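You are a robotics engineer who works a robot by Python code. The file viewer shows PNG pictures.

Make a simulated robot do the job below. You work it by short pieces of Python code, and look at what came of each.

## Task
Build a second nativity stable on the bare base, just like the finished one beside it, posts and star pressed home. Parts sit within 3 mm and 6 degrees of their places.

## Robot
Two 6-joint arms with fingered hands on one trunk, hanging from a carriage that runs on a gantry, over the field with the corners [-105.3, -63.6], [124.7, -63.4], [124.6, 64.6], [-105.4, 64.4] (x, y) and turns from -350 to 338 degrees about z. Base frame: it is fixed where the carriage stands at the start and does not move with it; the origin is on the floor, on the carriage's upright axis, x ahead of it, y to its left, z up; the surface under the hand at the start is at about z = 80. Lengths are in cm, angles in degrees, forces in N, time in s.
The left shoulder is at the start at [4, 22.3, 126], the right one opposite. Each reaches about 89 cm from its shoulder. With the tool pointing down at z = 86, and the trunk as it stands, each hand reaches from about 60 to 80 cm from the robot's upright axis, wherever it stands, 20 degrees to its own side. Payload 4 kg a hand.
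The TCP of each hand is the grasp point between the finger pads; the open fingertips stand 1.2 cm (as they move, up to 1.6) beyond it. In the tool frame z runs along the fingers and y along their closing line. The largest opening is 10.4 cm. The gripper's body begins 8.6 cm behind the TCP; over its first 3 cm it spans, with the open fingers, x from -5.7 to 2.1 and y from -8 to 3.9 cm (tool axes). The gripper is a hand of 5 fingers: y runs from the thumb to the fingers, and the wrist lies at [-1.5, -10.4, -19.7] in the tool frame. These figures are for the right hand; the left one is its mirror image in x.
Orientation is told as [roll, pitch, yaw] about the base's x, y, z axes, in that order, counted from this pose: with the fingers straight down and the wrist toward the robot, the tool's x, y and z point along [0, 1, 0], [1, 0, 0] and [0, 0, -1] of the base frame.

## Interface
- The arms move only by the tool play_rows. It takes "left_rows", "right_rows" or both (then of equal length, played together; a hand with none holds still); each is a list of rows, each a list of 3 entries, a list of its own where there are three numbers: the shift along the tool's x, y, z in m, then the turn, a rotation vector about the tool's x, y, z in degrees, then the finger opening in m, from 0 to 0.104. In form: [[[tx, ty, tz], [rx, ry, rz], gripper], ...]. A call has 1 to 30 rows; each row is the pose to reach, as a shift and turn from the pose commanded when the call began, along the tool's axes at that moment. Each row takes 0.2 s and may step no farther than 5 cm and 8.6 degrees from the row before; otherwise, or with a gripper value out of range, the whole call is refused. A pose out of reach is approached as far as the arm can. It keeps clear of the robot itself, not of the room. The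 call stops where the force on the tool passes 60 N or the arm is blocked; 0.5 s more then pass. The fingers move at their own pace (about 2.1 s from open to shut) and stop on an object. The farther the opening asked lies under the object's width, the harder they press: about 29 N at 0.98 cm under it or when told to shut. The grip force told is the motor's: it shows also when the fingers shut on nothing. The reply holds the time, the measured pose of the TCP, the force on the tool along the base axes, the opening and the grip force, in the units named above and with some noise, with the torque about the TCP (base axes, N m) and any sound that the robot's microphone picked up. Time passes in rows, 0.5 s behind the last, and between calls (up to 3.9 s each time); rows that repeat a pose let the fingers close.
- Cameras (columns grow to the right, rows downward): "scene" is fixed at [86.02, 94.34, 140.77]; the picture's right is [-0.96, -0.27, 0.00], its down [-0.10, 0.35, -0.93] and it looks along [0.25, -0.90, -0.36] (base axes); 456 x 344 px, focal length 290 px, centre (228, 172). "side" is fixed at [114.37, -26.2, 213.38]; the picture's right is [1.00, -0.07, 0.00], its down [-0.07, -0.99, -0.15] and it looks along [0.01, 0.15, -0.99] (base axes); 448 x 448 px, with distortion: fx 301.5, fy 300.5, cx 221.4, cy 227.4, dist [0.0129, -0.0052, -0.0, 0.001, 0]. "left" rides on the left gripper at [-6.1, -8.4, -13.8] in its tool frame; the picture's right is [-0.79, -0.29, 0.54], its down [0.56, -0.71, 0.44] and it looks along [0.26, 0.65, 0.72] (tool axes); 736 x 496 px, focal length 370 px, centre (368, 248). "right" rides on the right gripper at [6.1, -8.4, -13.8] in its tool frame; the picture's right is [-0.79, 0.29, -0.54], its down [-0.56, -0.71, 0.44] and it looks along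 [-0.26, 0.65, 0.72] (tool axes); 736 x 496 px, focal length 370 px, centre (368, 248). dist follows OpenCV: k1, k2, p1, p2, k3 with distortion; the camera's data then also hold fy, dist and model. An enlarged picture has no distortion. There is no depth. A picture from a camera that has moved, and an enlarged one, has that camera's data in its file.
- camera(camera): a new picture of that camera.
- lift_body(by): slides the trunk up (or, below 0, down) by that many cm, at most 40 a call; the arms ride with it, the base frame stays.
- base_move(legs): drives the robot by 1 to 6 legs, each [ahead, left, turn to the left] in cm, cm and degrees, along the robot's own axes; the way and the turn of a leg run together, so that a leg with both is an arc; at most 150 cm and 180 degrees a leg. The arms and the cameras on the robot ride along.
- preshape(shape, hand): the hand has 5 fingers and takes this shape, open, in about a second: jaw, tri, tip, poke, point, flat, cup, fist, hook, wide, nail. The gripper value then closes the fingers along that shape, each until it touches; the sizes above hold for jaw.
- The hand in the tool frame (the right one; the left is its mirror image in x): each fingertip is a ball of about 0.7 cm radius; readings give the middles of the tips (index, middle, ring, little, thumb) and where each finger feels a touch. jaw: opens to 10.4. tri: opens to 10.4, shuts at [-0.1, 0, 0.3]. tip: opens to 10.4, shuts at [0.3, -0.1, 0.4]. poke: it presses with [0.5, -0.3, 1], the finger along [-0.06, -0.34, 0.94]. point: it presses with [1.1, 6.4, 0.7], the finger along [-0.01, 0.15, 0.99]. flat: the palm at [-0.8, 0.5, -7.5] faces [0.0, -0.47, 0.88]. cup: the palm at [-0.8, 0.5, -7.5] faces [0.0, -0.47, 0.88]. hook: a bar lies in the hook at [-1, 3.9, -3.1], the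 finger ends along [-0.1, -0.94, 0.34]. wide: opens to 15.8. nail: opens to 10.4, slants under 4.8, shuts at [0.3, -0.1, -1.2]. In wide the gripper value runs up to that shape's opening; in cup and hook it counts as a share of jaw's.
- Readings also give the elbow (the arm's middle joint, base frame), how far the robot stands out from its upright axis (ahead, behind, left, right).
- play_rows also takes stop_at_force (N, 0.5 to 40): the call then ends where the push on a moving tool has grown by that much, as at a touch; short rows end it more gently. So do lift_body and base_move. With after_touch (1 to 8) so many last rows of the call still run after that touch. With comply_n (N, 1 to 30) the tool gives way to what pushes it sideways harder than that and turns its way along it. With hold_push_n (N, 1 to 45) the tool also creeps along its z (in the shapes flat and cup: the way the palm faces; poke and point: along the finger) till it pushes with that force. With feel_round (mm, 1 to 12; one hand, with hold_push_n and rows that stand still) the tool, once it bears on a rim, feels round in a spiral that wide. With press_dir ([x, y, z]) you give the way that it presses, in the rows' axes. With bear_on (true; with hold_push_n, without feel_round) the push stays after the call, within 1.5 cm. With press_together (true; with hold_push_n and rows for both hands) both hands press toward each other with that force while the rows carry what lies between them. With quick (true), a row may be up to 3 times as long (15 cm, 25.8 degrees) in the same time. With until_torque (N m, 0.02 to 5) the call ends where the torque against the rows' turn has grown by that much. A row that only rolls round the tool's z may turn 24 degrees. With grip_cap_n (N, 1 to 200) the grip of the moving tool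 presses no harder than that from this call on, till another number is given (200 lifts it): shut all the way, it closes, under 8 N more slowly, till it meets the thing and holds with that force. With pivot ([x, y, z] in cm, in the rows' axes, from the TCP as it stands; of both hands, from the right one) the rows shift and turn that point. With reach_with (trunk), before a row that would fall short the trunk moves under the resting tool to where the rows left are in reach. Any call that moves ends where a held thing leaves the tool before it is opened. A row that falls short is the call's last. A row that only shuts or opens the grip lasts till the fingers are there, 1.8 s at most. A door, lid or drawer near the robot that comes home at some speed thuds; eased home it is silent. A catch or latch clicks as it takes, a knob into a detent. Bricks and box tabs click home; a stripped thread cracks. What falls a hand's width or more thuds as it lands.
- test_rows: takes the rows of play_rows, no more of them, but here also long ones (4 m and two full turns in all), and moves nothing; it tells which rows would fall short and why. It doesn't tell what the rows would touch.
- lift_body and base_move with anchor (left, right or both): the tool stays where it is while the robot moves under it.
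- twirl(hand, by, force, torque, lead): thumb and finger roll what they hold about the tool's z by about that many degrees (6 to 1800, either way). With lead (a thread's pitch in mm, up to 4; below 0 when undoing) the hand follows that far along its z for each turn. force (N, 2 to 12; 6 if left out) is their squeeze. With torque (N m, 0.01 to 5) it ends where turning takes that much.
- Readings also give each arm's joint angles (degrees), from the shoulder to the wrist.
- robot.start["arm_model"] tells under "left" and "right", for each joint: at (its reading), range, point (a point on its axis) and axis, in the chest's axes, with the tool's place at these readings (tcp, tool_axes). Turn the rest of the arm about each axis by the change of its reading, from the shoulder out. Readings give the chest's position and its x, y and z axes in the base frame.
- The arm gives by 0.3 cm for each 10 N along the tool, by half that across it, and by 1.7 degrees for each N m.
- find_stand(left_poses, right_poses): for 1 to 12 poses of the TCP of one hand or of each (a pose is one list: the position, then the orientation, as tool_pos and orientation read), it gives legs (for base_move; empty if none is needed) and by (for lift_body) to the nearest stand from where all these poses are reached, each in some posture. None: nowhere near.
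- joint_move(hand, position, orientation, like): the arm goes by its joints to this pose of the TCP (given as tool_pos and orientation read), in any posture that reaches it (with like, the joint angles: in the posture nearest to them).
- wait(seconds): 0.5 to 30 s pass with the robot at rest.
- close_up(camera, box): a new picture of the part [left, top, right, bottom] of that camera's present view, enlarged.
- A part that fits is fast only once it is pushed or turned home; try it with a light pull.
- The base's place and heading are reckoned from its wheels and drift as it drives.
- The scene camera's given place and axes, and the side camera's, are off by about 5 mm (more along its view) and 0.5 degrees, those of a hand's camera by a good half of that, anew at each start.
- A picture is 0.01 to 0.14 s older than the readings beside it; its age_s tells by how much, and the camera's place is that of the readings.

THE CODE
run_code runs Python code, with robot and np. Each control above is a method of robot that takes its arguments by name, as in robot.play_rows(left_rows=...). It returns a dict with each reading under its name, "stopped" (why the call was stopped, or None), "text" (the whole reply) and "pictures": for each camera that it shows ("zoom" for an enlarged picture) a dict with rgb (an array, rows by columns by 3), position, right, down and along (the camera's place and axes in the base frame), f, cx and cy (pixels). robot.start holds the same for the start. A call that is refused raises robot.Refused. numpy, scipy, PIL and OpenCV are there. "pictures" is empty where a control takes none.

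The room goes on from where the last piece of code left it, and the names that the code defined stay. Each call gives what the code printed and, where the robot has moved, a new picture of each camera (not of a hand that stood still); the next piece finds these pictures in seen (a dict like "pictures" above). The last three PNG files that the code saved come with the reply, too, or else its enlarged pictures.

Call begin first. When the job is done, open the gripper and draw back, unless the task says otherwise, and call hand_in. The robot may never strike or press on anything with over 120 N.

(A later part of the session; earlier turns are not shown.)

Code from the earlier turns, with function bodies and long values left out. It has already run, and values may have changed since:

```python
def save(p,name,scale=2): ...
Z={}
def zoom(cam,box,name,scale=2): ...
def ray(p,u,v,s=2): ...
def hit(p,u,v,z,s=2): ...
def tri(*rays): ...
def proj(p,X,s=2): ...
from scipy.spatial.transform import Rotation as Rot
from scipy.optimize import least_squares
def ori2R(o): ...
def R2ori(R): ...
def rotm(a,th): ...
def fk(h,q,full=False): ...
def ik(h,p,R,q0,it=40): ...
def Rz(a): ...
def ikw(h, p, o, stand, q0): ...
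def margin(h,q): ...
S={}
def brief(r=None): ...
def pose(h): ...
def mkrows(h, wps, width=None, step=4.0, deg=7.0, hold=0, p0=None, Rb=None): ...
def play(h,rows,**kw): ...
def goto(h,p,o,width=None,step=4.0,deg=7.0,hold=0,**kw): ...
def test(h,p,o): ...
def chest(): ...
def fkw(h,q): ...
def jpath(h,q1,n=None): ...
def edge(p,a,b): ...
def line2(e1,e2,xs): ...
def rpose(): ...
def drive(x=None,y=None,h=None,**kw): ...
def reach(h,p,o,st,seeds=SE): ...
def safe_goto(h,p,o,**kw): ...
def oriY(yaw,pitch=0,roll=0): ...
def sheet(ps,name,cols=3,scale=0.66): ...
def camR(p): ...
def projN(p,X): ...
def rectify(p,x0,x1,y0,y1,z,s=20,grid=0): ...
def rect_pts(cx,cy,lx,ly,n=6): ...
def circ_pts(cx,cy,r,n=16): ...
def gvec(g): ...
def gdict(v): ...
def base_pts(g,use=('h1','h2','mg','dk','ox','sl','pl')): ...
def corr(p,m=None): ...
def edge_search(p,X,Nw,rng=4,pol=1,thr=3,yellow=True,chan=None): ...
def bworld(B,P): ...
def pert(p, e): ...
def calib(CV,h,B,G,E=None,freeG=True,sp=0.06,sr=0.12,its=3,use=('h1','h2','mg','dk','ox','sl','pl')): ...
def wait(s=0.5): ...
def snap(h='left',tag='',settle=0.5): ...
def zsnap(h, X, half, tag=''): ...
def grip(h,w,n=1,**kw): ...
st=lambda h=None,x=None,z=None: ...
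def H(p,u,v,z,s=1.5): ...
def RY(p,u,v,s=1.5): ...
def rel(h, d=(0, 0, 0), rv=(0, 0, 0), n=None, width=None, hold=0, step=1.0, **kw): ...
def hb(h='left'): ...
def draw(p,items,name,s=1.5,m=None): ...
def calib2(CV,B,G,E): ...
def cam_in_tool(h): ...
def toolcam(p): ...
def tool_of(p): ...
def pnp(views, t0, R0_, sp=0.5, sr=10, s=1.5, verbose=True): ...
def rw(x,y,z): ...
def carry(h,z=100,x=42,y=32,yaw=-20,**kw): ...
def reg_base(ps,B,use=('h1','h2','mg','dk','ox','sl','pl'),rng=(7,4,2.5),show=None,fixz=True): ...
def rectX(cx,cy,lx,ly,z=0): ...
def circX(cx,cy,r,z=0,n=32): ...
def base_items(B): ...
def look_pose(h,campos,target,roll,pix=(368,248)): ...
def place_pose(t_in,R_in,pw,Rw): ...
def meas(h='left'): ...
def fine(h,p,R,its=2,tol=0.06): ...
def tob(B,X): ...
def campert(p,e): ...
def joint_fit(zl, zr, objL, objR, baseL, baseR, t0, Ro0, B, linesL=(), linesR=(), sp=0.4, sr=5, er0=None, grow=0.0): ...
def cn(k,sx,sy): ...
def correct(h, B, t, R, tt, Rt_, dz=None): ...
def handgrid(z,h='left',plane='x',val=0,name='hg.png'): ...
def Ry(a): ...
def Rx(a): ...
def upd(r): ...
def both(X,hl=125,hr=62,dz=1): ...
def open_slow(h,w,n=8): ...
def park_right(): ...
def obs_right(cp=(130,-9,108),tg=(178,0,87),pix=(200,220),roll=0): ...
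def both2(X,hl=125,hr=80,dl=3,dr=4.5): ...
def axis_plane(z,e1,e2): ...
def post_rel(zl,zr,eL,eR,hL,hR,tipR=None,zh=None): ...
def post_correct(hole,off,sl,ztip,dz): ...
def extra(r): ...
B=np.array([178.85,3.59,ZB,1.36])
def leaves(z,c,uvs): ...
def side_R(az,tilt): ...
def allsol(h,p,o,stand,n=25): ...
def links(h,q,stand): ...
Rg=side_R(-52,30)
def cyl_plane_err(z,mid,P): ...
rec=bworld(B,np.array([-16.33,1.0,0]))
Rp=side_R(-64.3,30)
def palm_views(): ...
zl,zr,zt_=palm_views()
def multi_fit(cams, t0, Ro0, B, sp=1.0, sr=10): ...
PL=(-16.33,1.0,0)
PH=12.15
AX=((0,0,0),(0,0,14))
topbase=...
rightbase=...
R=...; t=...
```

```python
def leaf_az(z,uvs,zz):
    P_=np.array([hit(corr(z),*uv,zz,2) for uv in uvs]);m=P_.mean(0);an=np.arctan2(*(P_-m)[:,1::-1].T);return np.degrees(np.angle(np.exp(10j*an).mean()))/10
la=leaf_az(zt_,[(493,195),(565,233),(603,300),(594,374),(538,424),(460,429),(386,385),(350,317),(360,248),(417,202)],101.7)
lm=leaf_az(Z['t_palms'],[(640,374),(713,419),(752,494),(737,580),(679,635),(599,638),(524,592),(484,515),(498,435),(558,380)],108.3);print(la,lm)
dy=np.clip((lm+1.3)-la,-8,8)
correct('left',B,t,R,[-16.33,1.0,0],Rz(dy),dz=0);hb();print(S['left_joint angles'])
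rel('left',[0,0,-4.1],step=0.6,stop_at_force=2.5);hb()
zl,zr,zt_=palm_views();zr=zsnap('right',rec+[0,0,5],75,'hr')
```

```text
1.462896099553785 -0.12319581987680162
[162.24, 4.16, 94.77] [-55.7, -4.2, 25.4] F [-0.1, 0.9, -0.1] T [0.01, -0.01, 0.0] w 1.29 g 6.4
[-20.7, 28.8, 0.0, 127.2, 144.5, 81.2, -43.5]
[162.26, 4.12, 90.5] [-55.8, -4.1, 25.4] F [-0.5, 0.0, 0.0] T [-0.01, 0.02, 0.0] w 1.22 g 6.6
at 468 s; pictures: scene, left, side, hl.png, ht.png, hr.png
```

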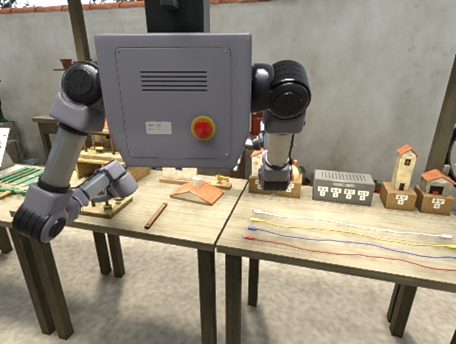

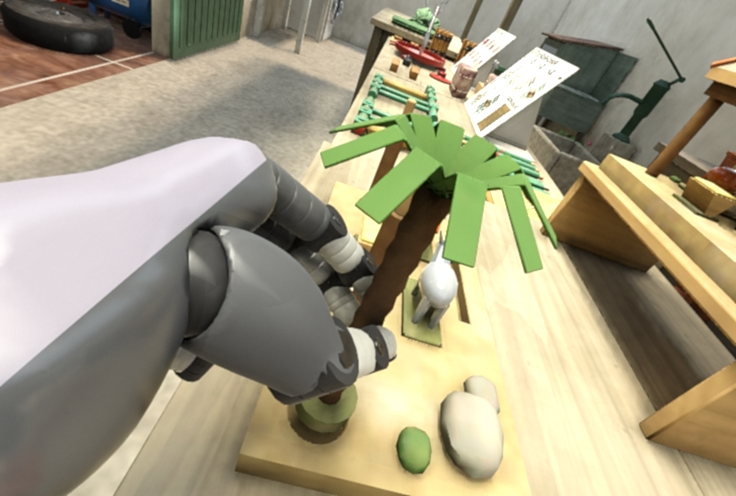

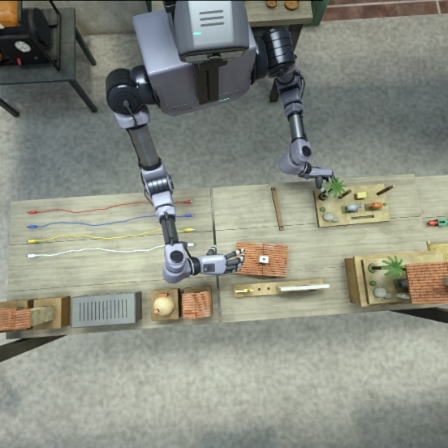

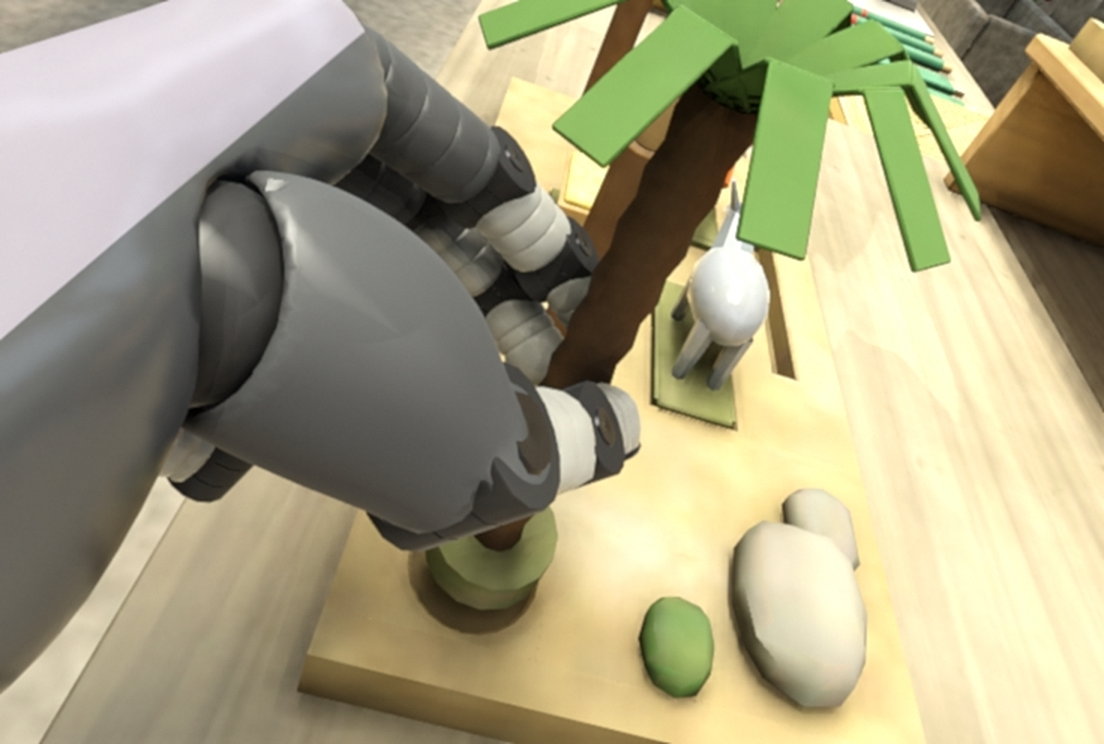

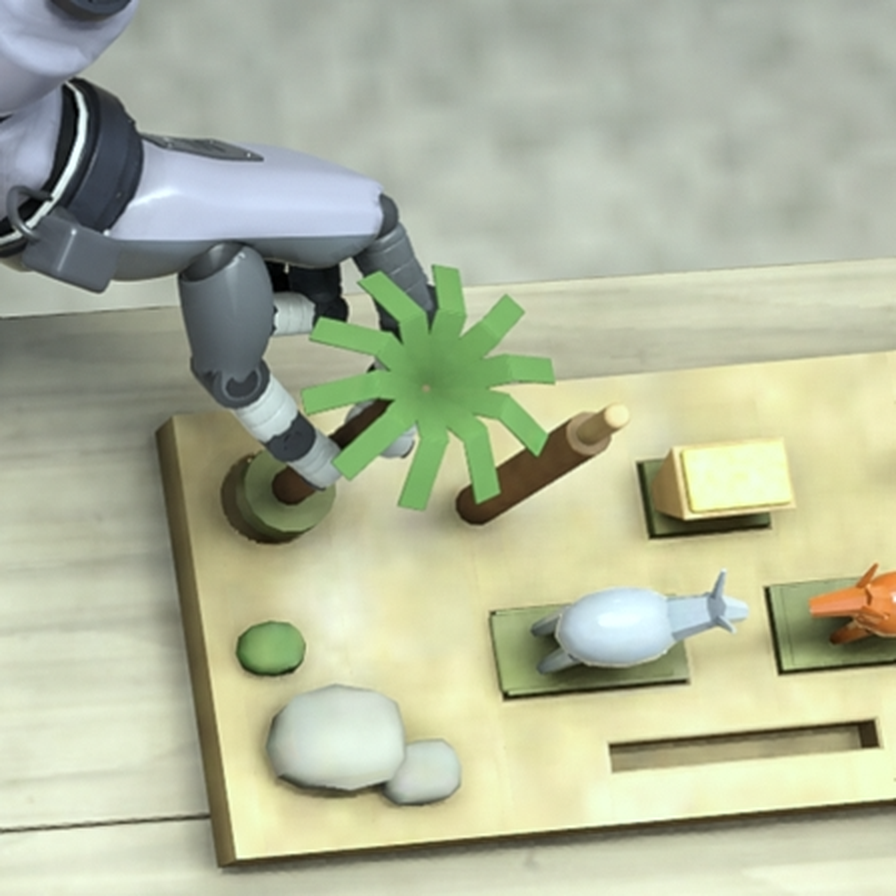

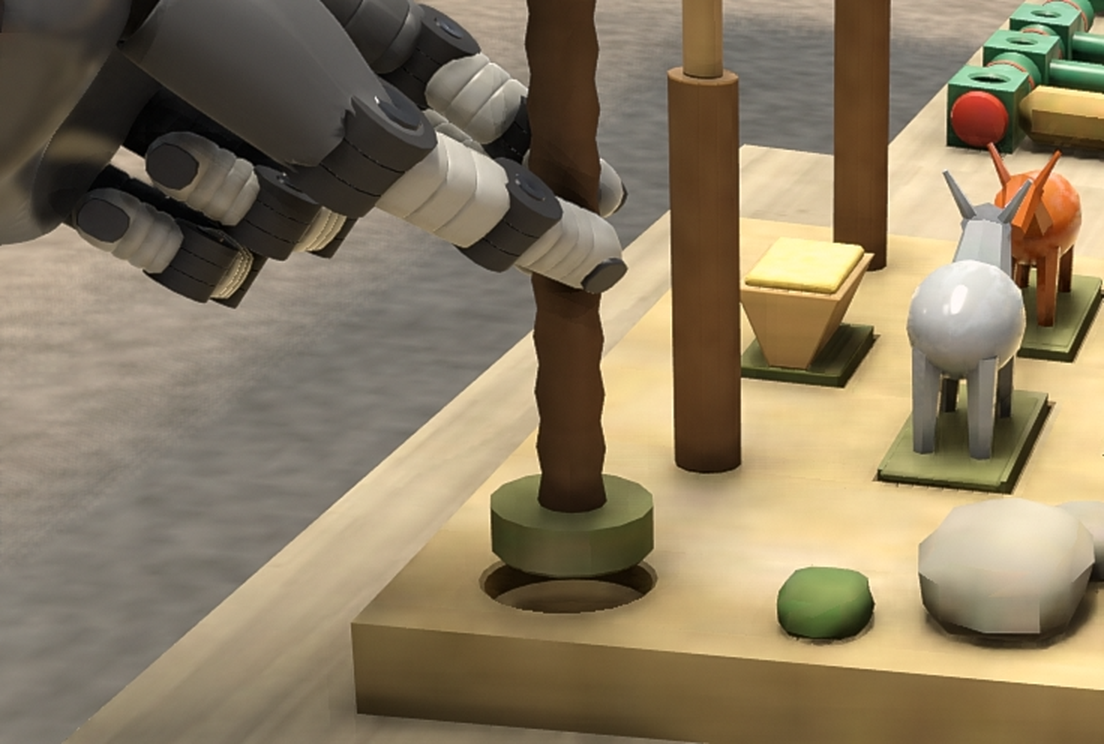

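```python
t,R,x=multi_fit([dict(z=zt_,s=2,sd=(1,0.7),base=topbase,obj=[((0,0,1.0),(290,487)),((0,0,14.68),(426,387))]),
  dict(z=zr,sd=(0.5,0.5),base=[(PL,(568,582)),(cn('dk',-1,1),(873,481)),(cn('dk',-1,-1),(1010,494)),(cn('mg',-1,-1),(845,388)),((-8.63,0,9.8),(703,76))],obj=[((0,0,1.0),(572,502))],lines=[(*AX,(562,40)),(*AX,(570,380))]),
  dict(z=zl,base=[(PL,(473,574)),(cn('dk',-1,-1),(738,431)),(cn('sl',-1,-1),(797,380))],obj=[((0,0,1.0),(492,533))],lines=[(*AX,(592,355)),(*AX,(703,150))],px=4)],
  np.array([-16.33,1.0,0.8]),np.eye(3),B)
```

```text
res [-0.  0.  0.  1.  4. -1. -1. -1.  0. -1. -0.  4. -2. -2. -1.  1.  3.  1. -2. -1.  0.  0. -1. -3. -2. -1.  5.  1. -1. -1. -0.  3.  0.  1.  1. -0. -0.
 -2. -1.  2.  0.  2.  0.  0.]
cams [[-0.43  0.31 -0.09  0.03  0.42 -0.11]
 [-0.31 -0.01  0.22 -0.08  0.07 -0.08]
 [-0.04  0.04  0.19 -0.16  0.06  0.12]]
obj [-16.2    0.9    0.87] rot [ 0.65 -0.74  0.  ] sd [ 0.1   0.05  0.08  0.28  0.45 10.  ]
at 468 s; pictures: none, as the robot has not moved
```

```python
import inspect
print(t, R)
brief()
```

```text
[-16.2    0.9    0.87] [[ 1.   -0.   -0.01]
 [-0.    1.   -0.01]
 [ 0.01  0.01  1.  ]]
t 468.5 robot [112.19, 34.63, -77.9] chest [112.04, 34.58, 134.67] stopped None
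left [162.26, 4.15, 90.5] [-55.7, -4.1, 25.4] F [-0.3, 0.3, -0.4] w 1.22 g 6.5 q [-20.9, 24.2, 0.0, 120.6, 140.1, 74.3, -41.1]
right [118.12, -18.13, 100.37] [33.1, -25.8, -18.6] F [-0.5, 0.3, -0.8] w 10.37 g 0.1 q [28.3, 1.2, 0.0, 85.5, 71.7, -95.3, -35.1]
at 468 s; pictures: none, as the robot has not moved
```

```python
r=correct('left',B,t,R,[-16.33,1.0,0],np.eye(3),dz=0)
r=rel('left',[0,0,-0.4],step=0.2,stop_at_force=2.5)
brief()
zl,zr,zt=palm_views()
```

```text
t 470.0 robot [112.19, 34.63, -77.9] chest [112.04, 34.58, 134.67] stopped None
left [162.29, 4.24, 90.22] [-56.1, -3.1, 25.4] F [-1.3, 0.5, -1.6] w 1.22 g 7.1 q [-21.3, 24.4, 0.0, 120.0, 140.6, 73.5, -39.6]
right [118.13, -18.13, 100.37] [33.1, -25.8, -18.6] F [-0.5, 0.5, -0.4] w 10.37 g 0.0 q [28.3, 1.2, 0.0, 85.5, 71.7, -95.3, -35.1]
at 470 s; pictures: scene, left, side, hl.png, hr.png, ht.png
```

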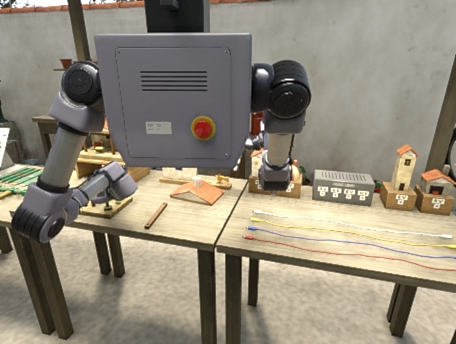

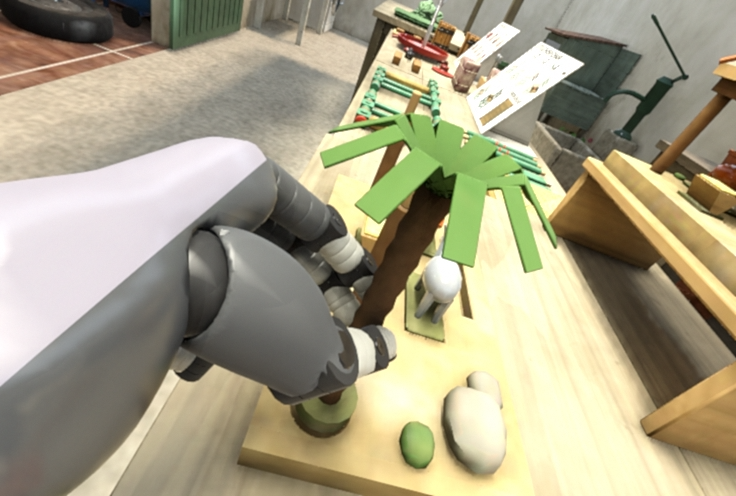

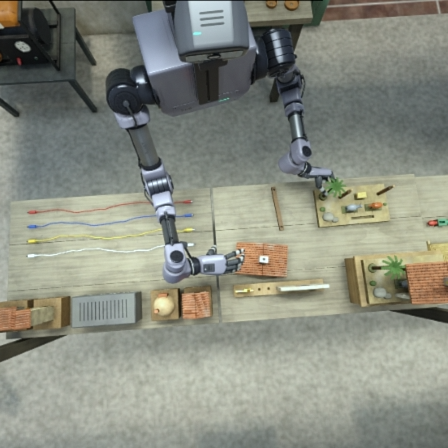

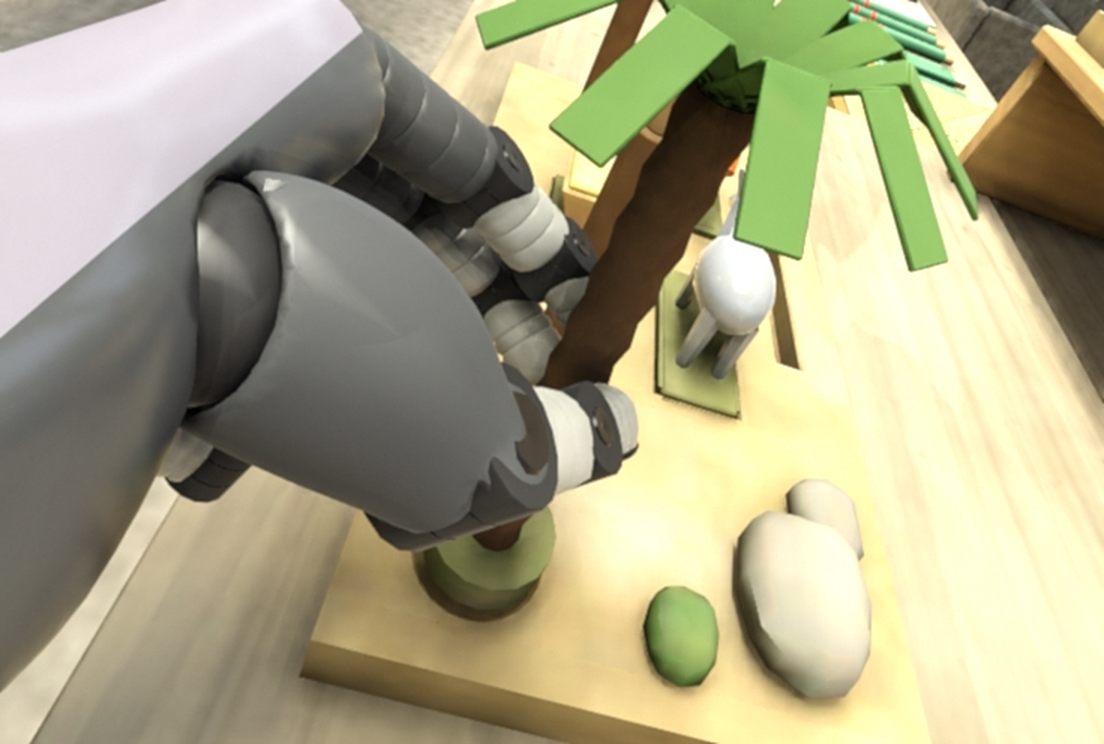

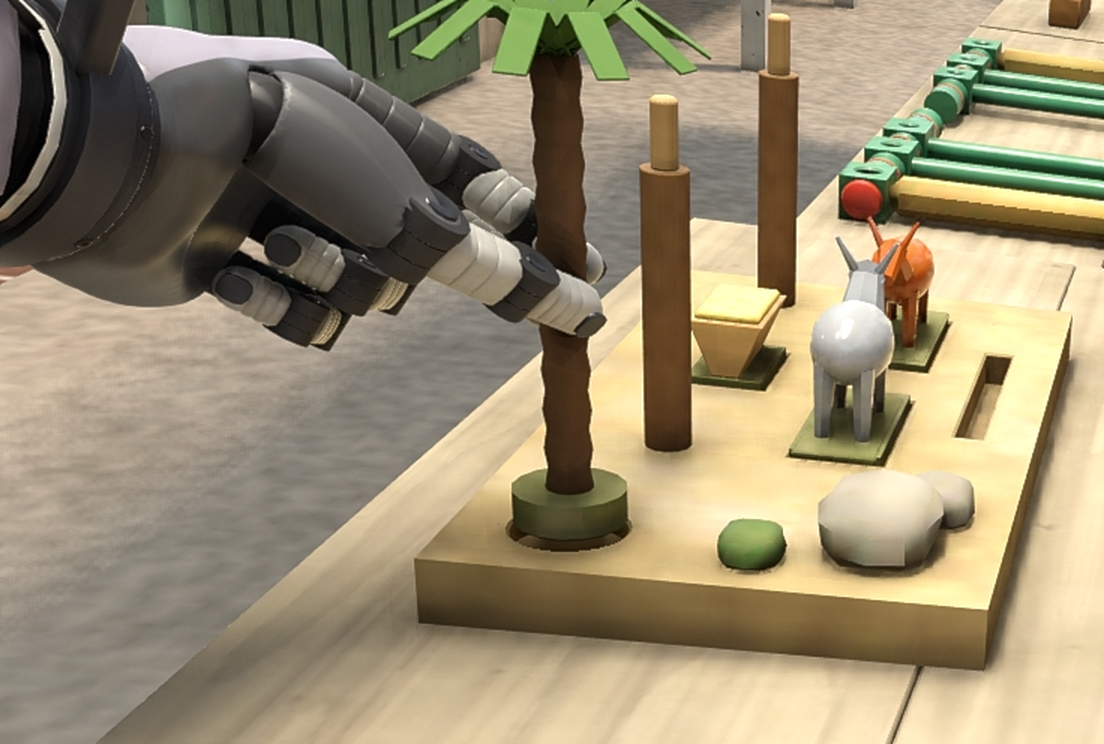

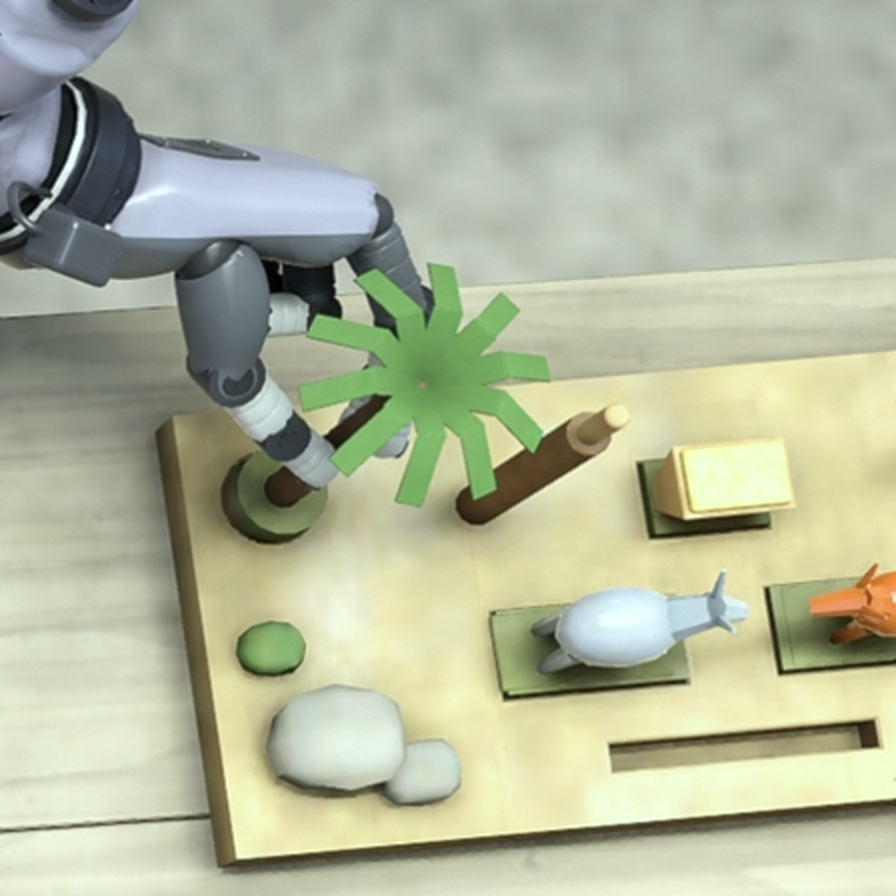

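```python
for i in range(3):
    r=rel('left',[0,0,-0.35],step=0.1,hold=2,stop_at_force=2.5)
    print(S['left_tool_pos'] if 'left_tool_pos' in S else pose('left')[0], r['stopped']); extra(r)
    brief()
    if r['stopped']: break
zl,zr,zt=palm_views()
```

```text
[162.28, 4.31, 89.89] None
t 472.0 robot [112.19, 34.63, -77.9] chest [112.04, 34.58, 134.67] stopped None
left [162.28, 4.31, 89.89] [-56.0, -3.1, 25.5] F [0.1, -0.6, 0.0] w 1.01 g 7.0 q [-21.4, 24.0, 0.0, 119.7, 140.2, 73.1, -39.4]
right [118.13, -18.13, 100.37] [33.1, -25.8, -18.6] F [-0.4, 0.7, -0.6] w 10.37 g 0.1 q [28.3, 1.2, 0.0, 85.5, 71.7, -95.3, -35.1]
STOPPED: stopped in row 4 (left hand): the force on the tool changed by as much as was asked; the commanded pose now lies on the row's line, as far along as the tool got
[162.39, 4.25, 89.6] stopped in row 4 (left hand): the force on the tool changed by as much as was asked; the commanded pose now lies on the row's line, as far along as the tool got
t 473.4 robot [112.19, 34.63, -77.9] chest [112.04, 34.59, 134.66] stopped stopped in row 4 (left hand): the force on the tool changed by as much as was asked; the commanded pose now lies on the row's line, as far along as the tool got
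left [162.39, 4.25, 89.6] [-56.0, -3.1, 25.5] F [-0.1, -0.2, 1.1] w 1.04 g 6.9 q [-21.3, 23.8, 0.0, 119.3, 140.1, 72.8, -39.4]
right [118.13, -18.13, 100.37] [33.1, -25.8, -18.6] F [0.5, -0.2, 0.0] w 10.37 g 0.1 q [28.3, 1.2, 0.0, 85.5, 71.7, -95.3, -35.1]
at 474 s; pictures: scene, left, side, hl.png, hr.png, ht.png
```

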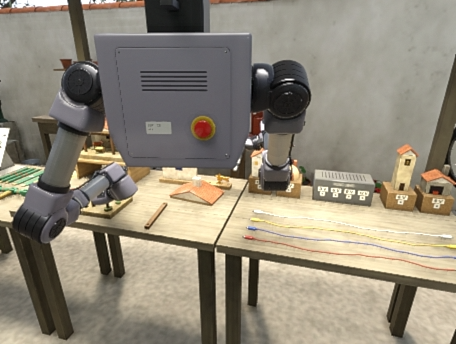

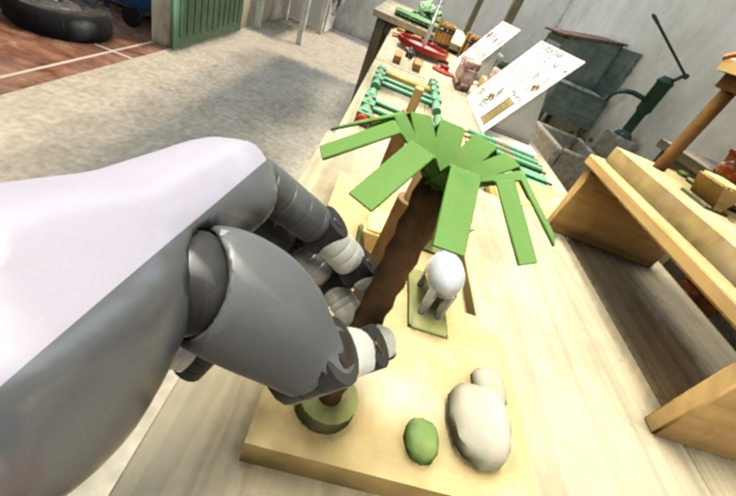

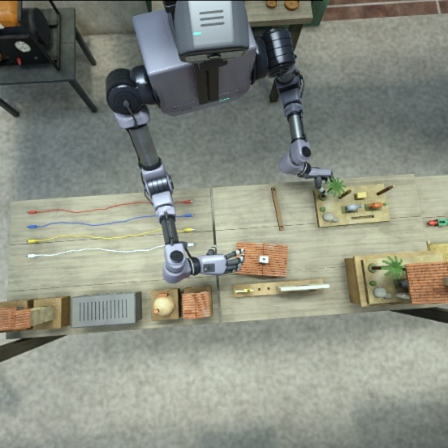

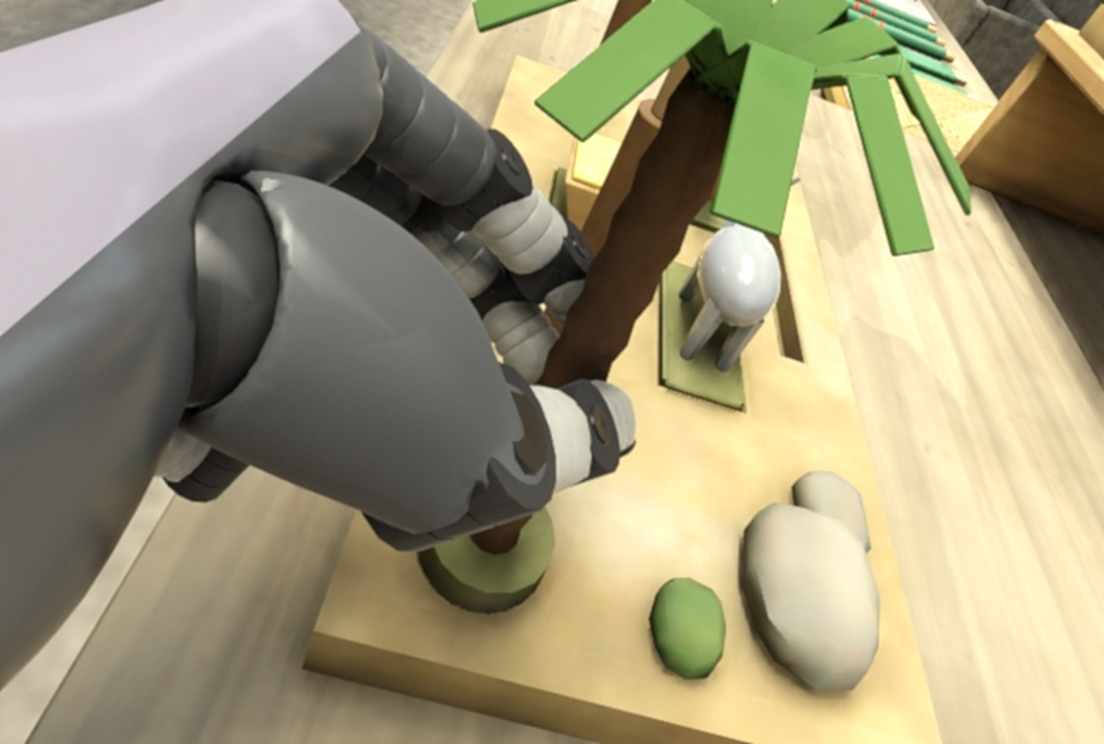

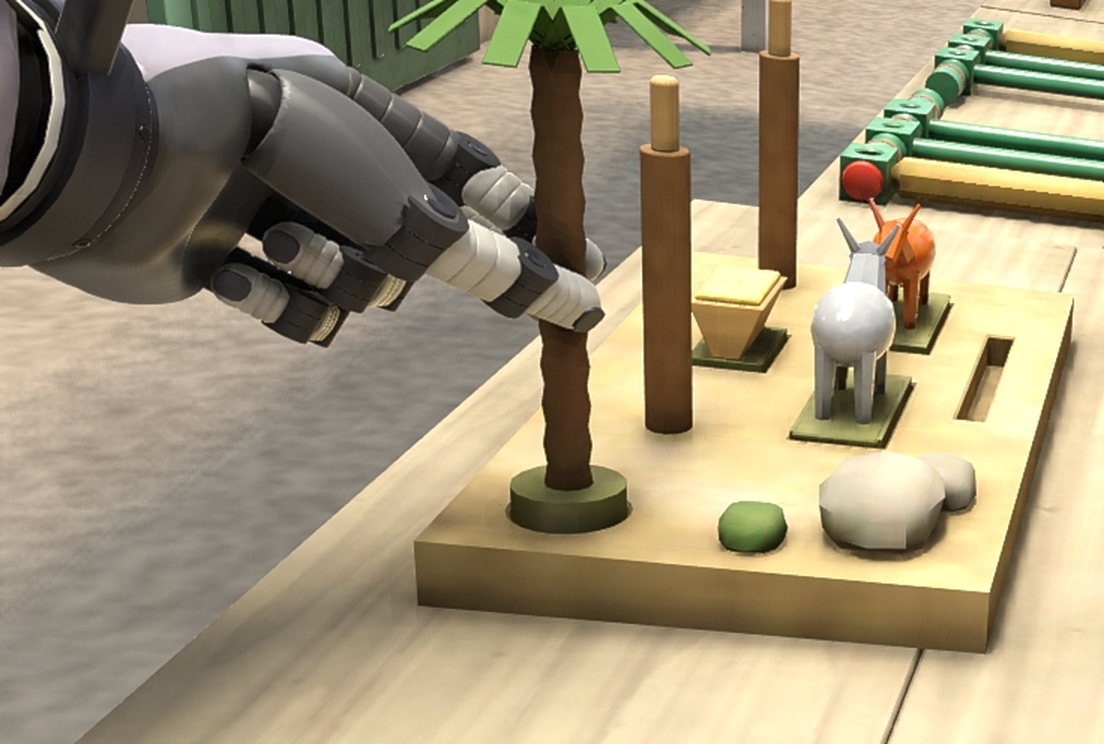

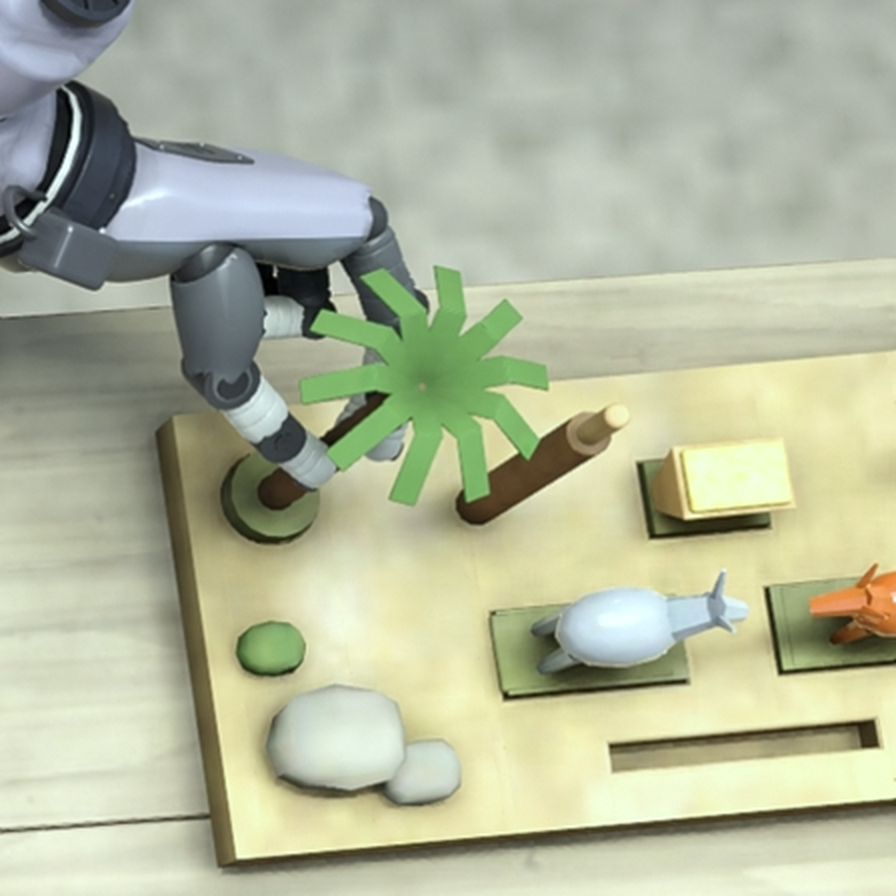

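```python
snap('left');zl=zsnap('left',rec+[0,0,0.5],62,'hl');snap('right',settle=0);zr=zsnap('right',rec+[0,0,0.5],42,'hr');zt=zoom('side',[300,175,340,215],'ht')
r=wait(1.0);brief();print(r['text'])
```

```text
t 475.4 robot [112.19, 34.63, -77.9] chest [112.04, 34.59, 134.67] stopped None
left [162.39, 4.25, 89.6] [-56.0, -3.1, 25.5] F [0.3, 0.2, 0.0] w 1.04 g 6.8 q [-21.3, 23.8, 0.0, 119.3, 140.1, 72.8, -39.4]
right [118.13, -18.13, 100.37] [33.1, -25.8, -18.6] F [0.4, -0.6, 0.7] w 10.37 g 0.1 q [28.3, 1.2, 0.0, 85.5, 71.7, -95.3, -35.1]
time: 475.4
left_tool_pos: [162.39, 4.25, 89.6]
left_orientation: [-56.0, -3.1, 25.5]
left_wrist_force: [0.3, 0.2, 0.0]
left_mean force: [0.25, 0.39, 0.54]
left_torque: [0.03, 0.01, -0.01]
left_width: 1.04
left_grip_force: 6.8
left_shape: tri
left_fingertips: [[-0.7, 1.32, 0.33], [1.03, 1.27, 0.36], [2.73, -0.46, -6.52], [4.24, -0.71, -7.06], [0.01, -1.09, 0.2]]
left_touch: [[-0.66, 0.81, 0.22], [0.89, 0.85, 0.49], -, -, [-0.02, -0.49, 0.2]]
left_joint angles: [-21.3, 23.8, 0.0, 119.3, 140.1, 72.8, -39.4]
left_elbow: [146.65, 46.62, 104.17]
right_tool_pos: [118.13, -18.13, 100.37]
right_orientation: [33.1, -25.8, -18.6]
right_wrist_force: [0.4, -0.6, 0.7]
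right_mean force: [0.06, -0.08, 0.05]
right_torque: [0.0, 0.02, -0.01]
right_width: 10.37
right_grip_force: 0.1
right_shape: jaw
right_fingertips: [[1.09, 5.78, 0.3], [-0.92, 5.91, 0.39], [-3.04, 5.93, -0.01], [-5.48, 5.52, -1.84], [0.05, -5.9, 0.16]]
right_joint angles: [28.3, 1.2, 0.0, 85.5, 71.7, -95.3, -35.1]
right_elbow: [94.04, 7.28, 105.62]
trunk travel left (down, up): [-51.9, 28.1]
robot x, y, heading: [112.19, 34.63, -77.9]
stands out: [61.5, 10.8, 47.4, 30.0]
chest position: [112.04, 34.59, 134.67]
chest axes: [[0.2097, -0.9778, 0.0], [0.9778, 0.2097, 0.0001], [-0.0001, 0.0, 1.0]]
stops so far: 7
at 475 s; pictures: scene, side, hl.png, hr.png, ht.png
```

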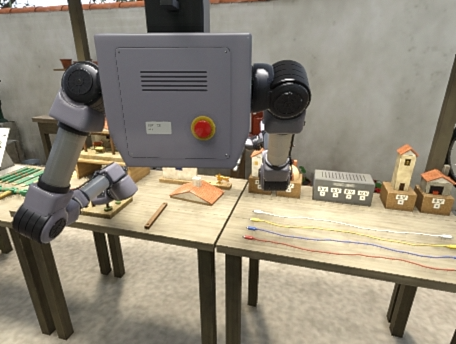

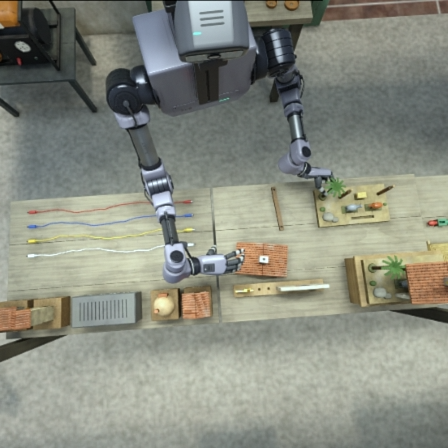

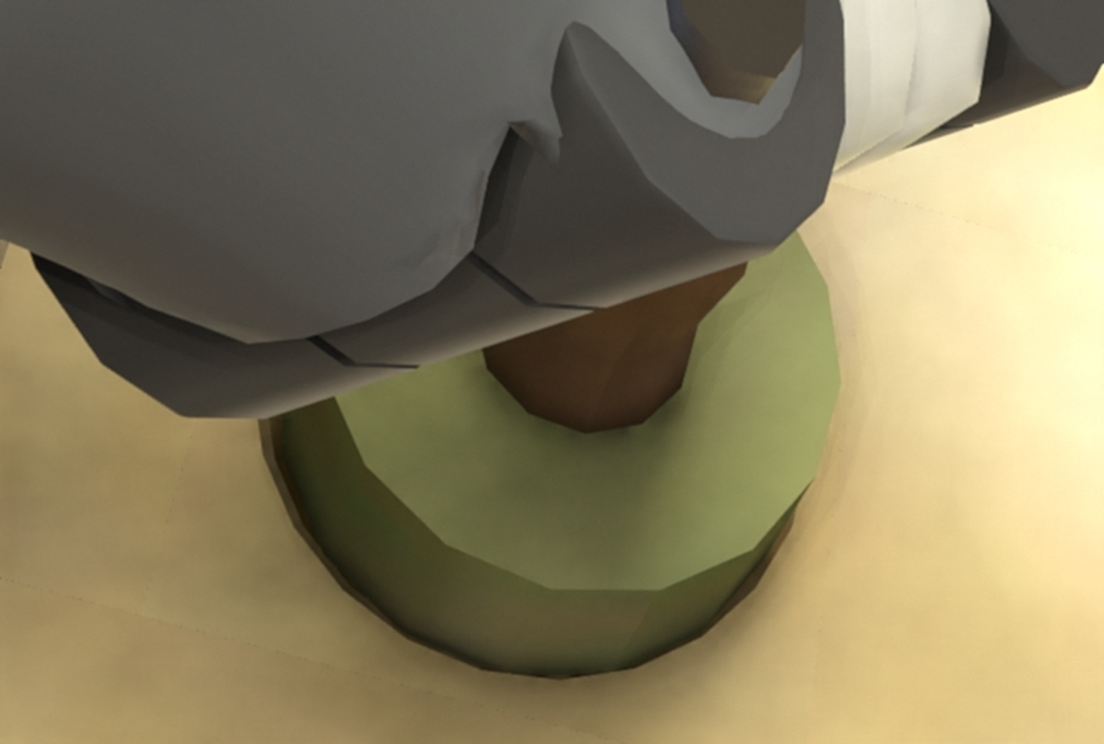

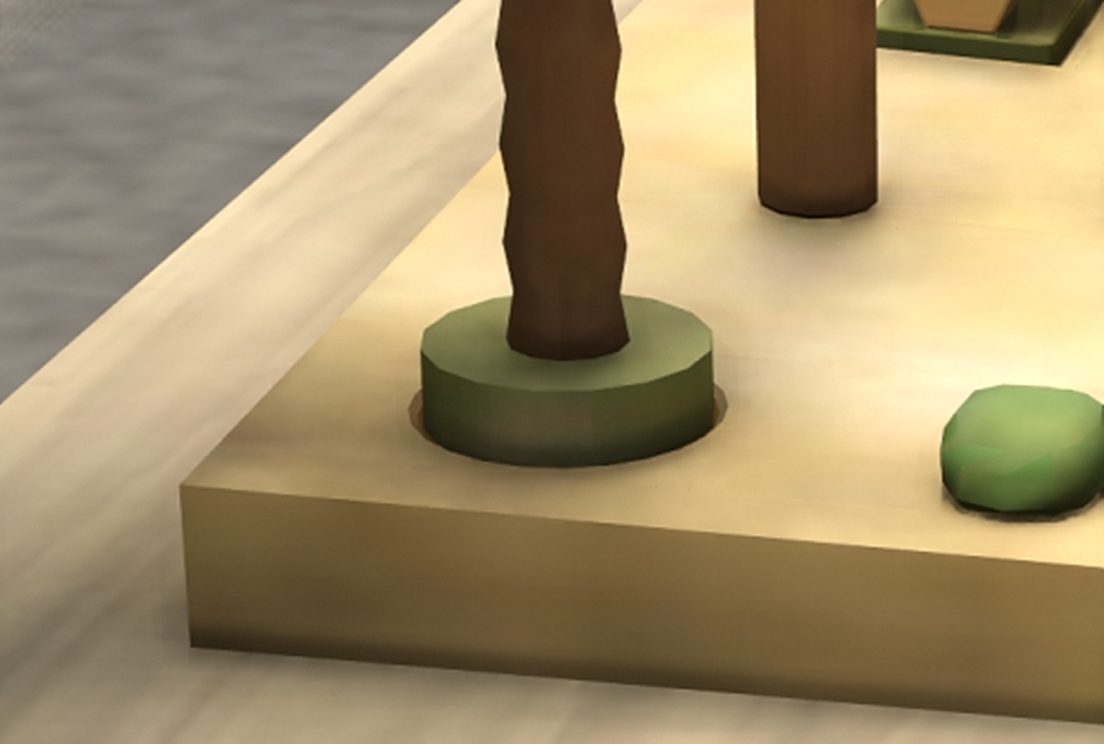

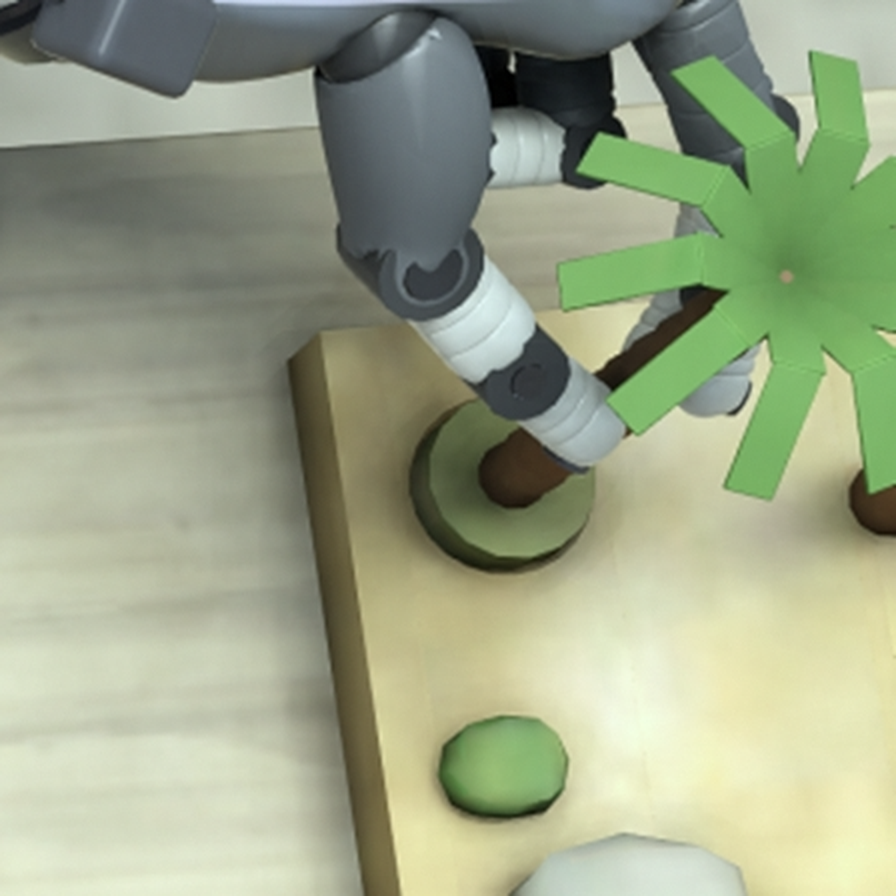

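```python
print('topbase',topbase)
try:
    for c in cams: print({k:(v if k!='z' else v['tag'] if 'tag' in v else None) for k,v in c.items()})
except Exception as e: print(e)
r=rel('left',[0,0,0.3],step=0.1)
zl,zr,zt=palm_views();brief()
```

```text
topbase [((-16.33, 1.0, 0), (266, 498)), ((-8.63, 0, 12.15), (616, 417)), ((-8.775, -4.045, 0), (488, 610)), ((-8.775, -7.595000000000001, 0), (503, 698)), ((-5.125, -9.450000000000001, 0), (609, 743)), ((-5.125, -10.65, 0), (613, 772)), ((5.125, -10.65, 0), (880, 747)), ((-2.375, 1.155, 0), (636, 461))]
name 'cams' is not defined
t 476.7 robot [112.19, 34.63, -77.9] chest [112.04, 34.58, 134.67] stopped None
left [162.24, 4.32, 90.03] [-56.1, -3.1, 25.5] F [0.7, 0.2, 0.0] w 1.04 g 6.9 q [-21.4, 24.0, 0.0, 120.0, 140.3, 73.3, -39.7]
right [118.12, -18.13, 100.37] [33.1, -25.8, -18.6] F [0.0, 0.7, 0.0] w 10.37 g 0.1 q [28.3, 1.2, 0.0, 85.5, 71.7, -95.3, -35.1]
at 477 s; pictures: scene, left, side, hl.png, hr.png, ht.png
```

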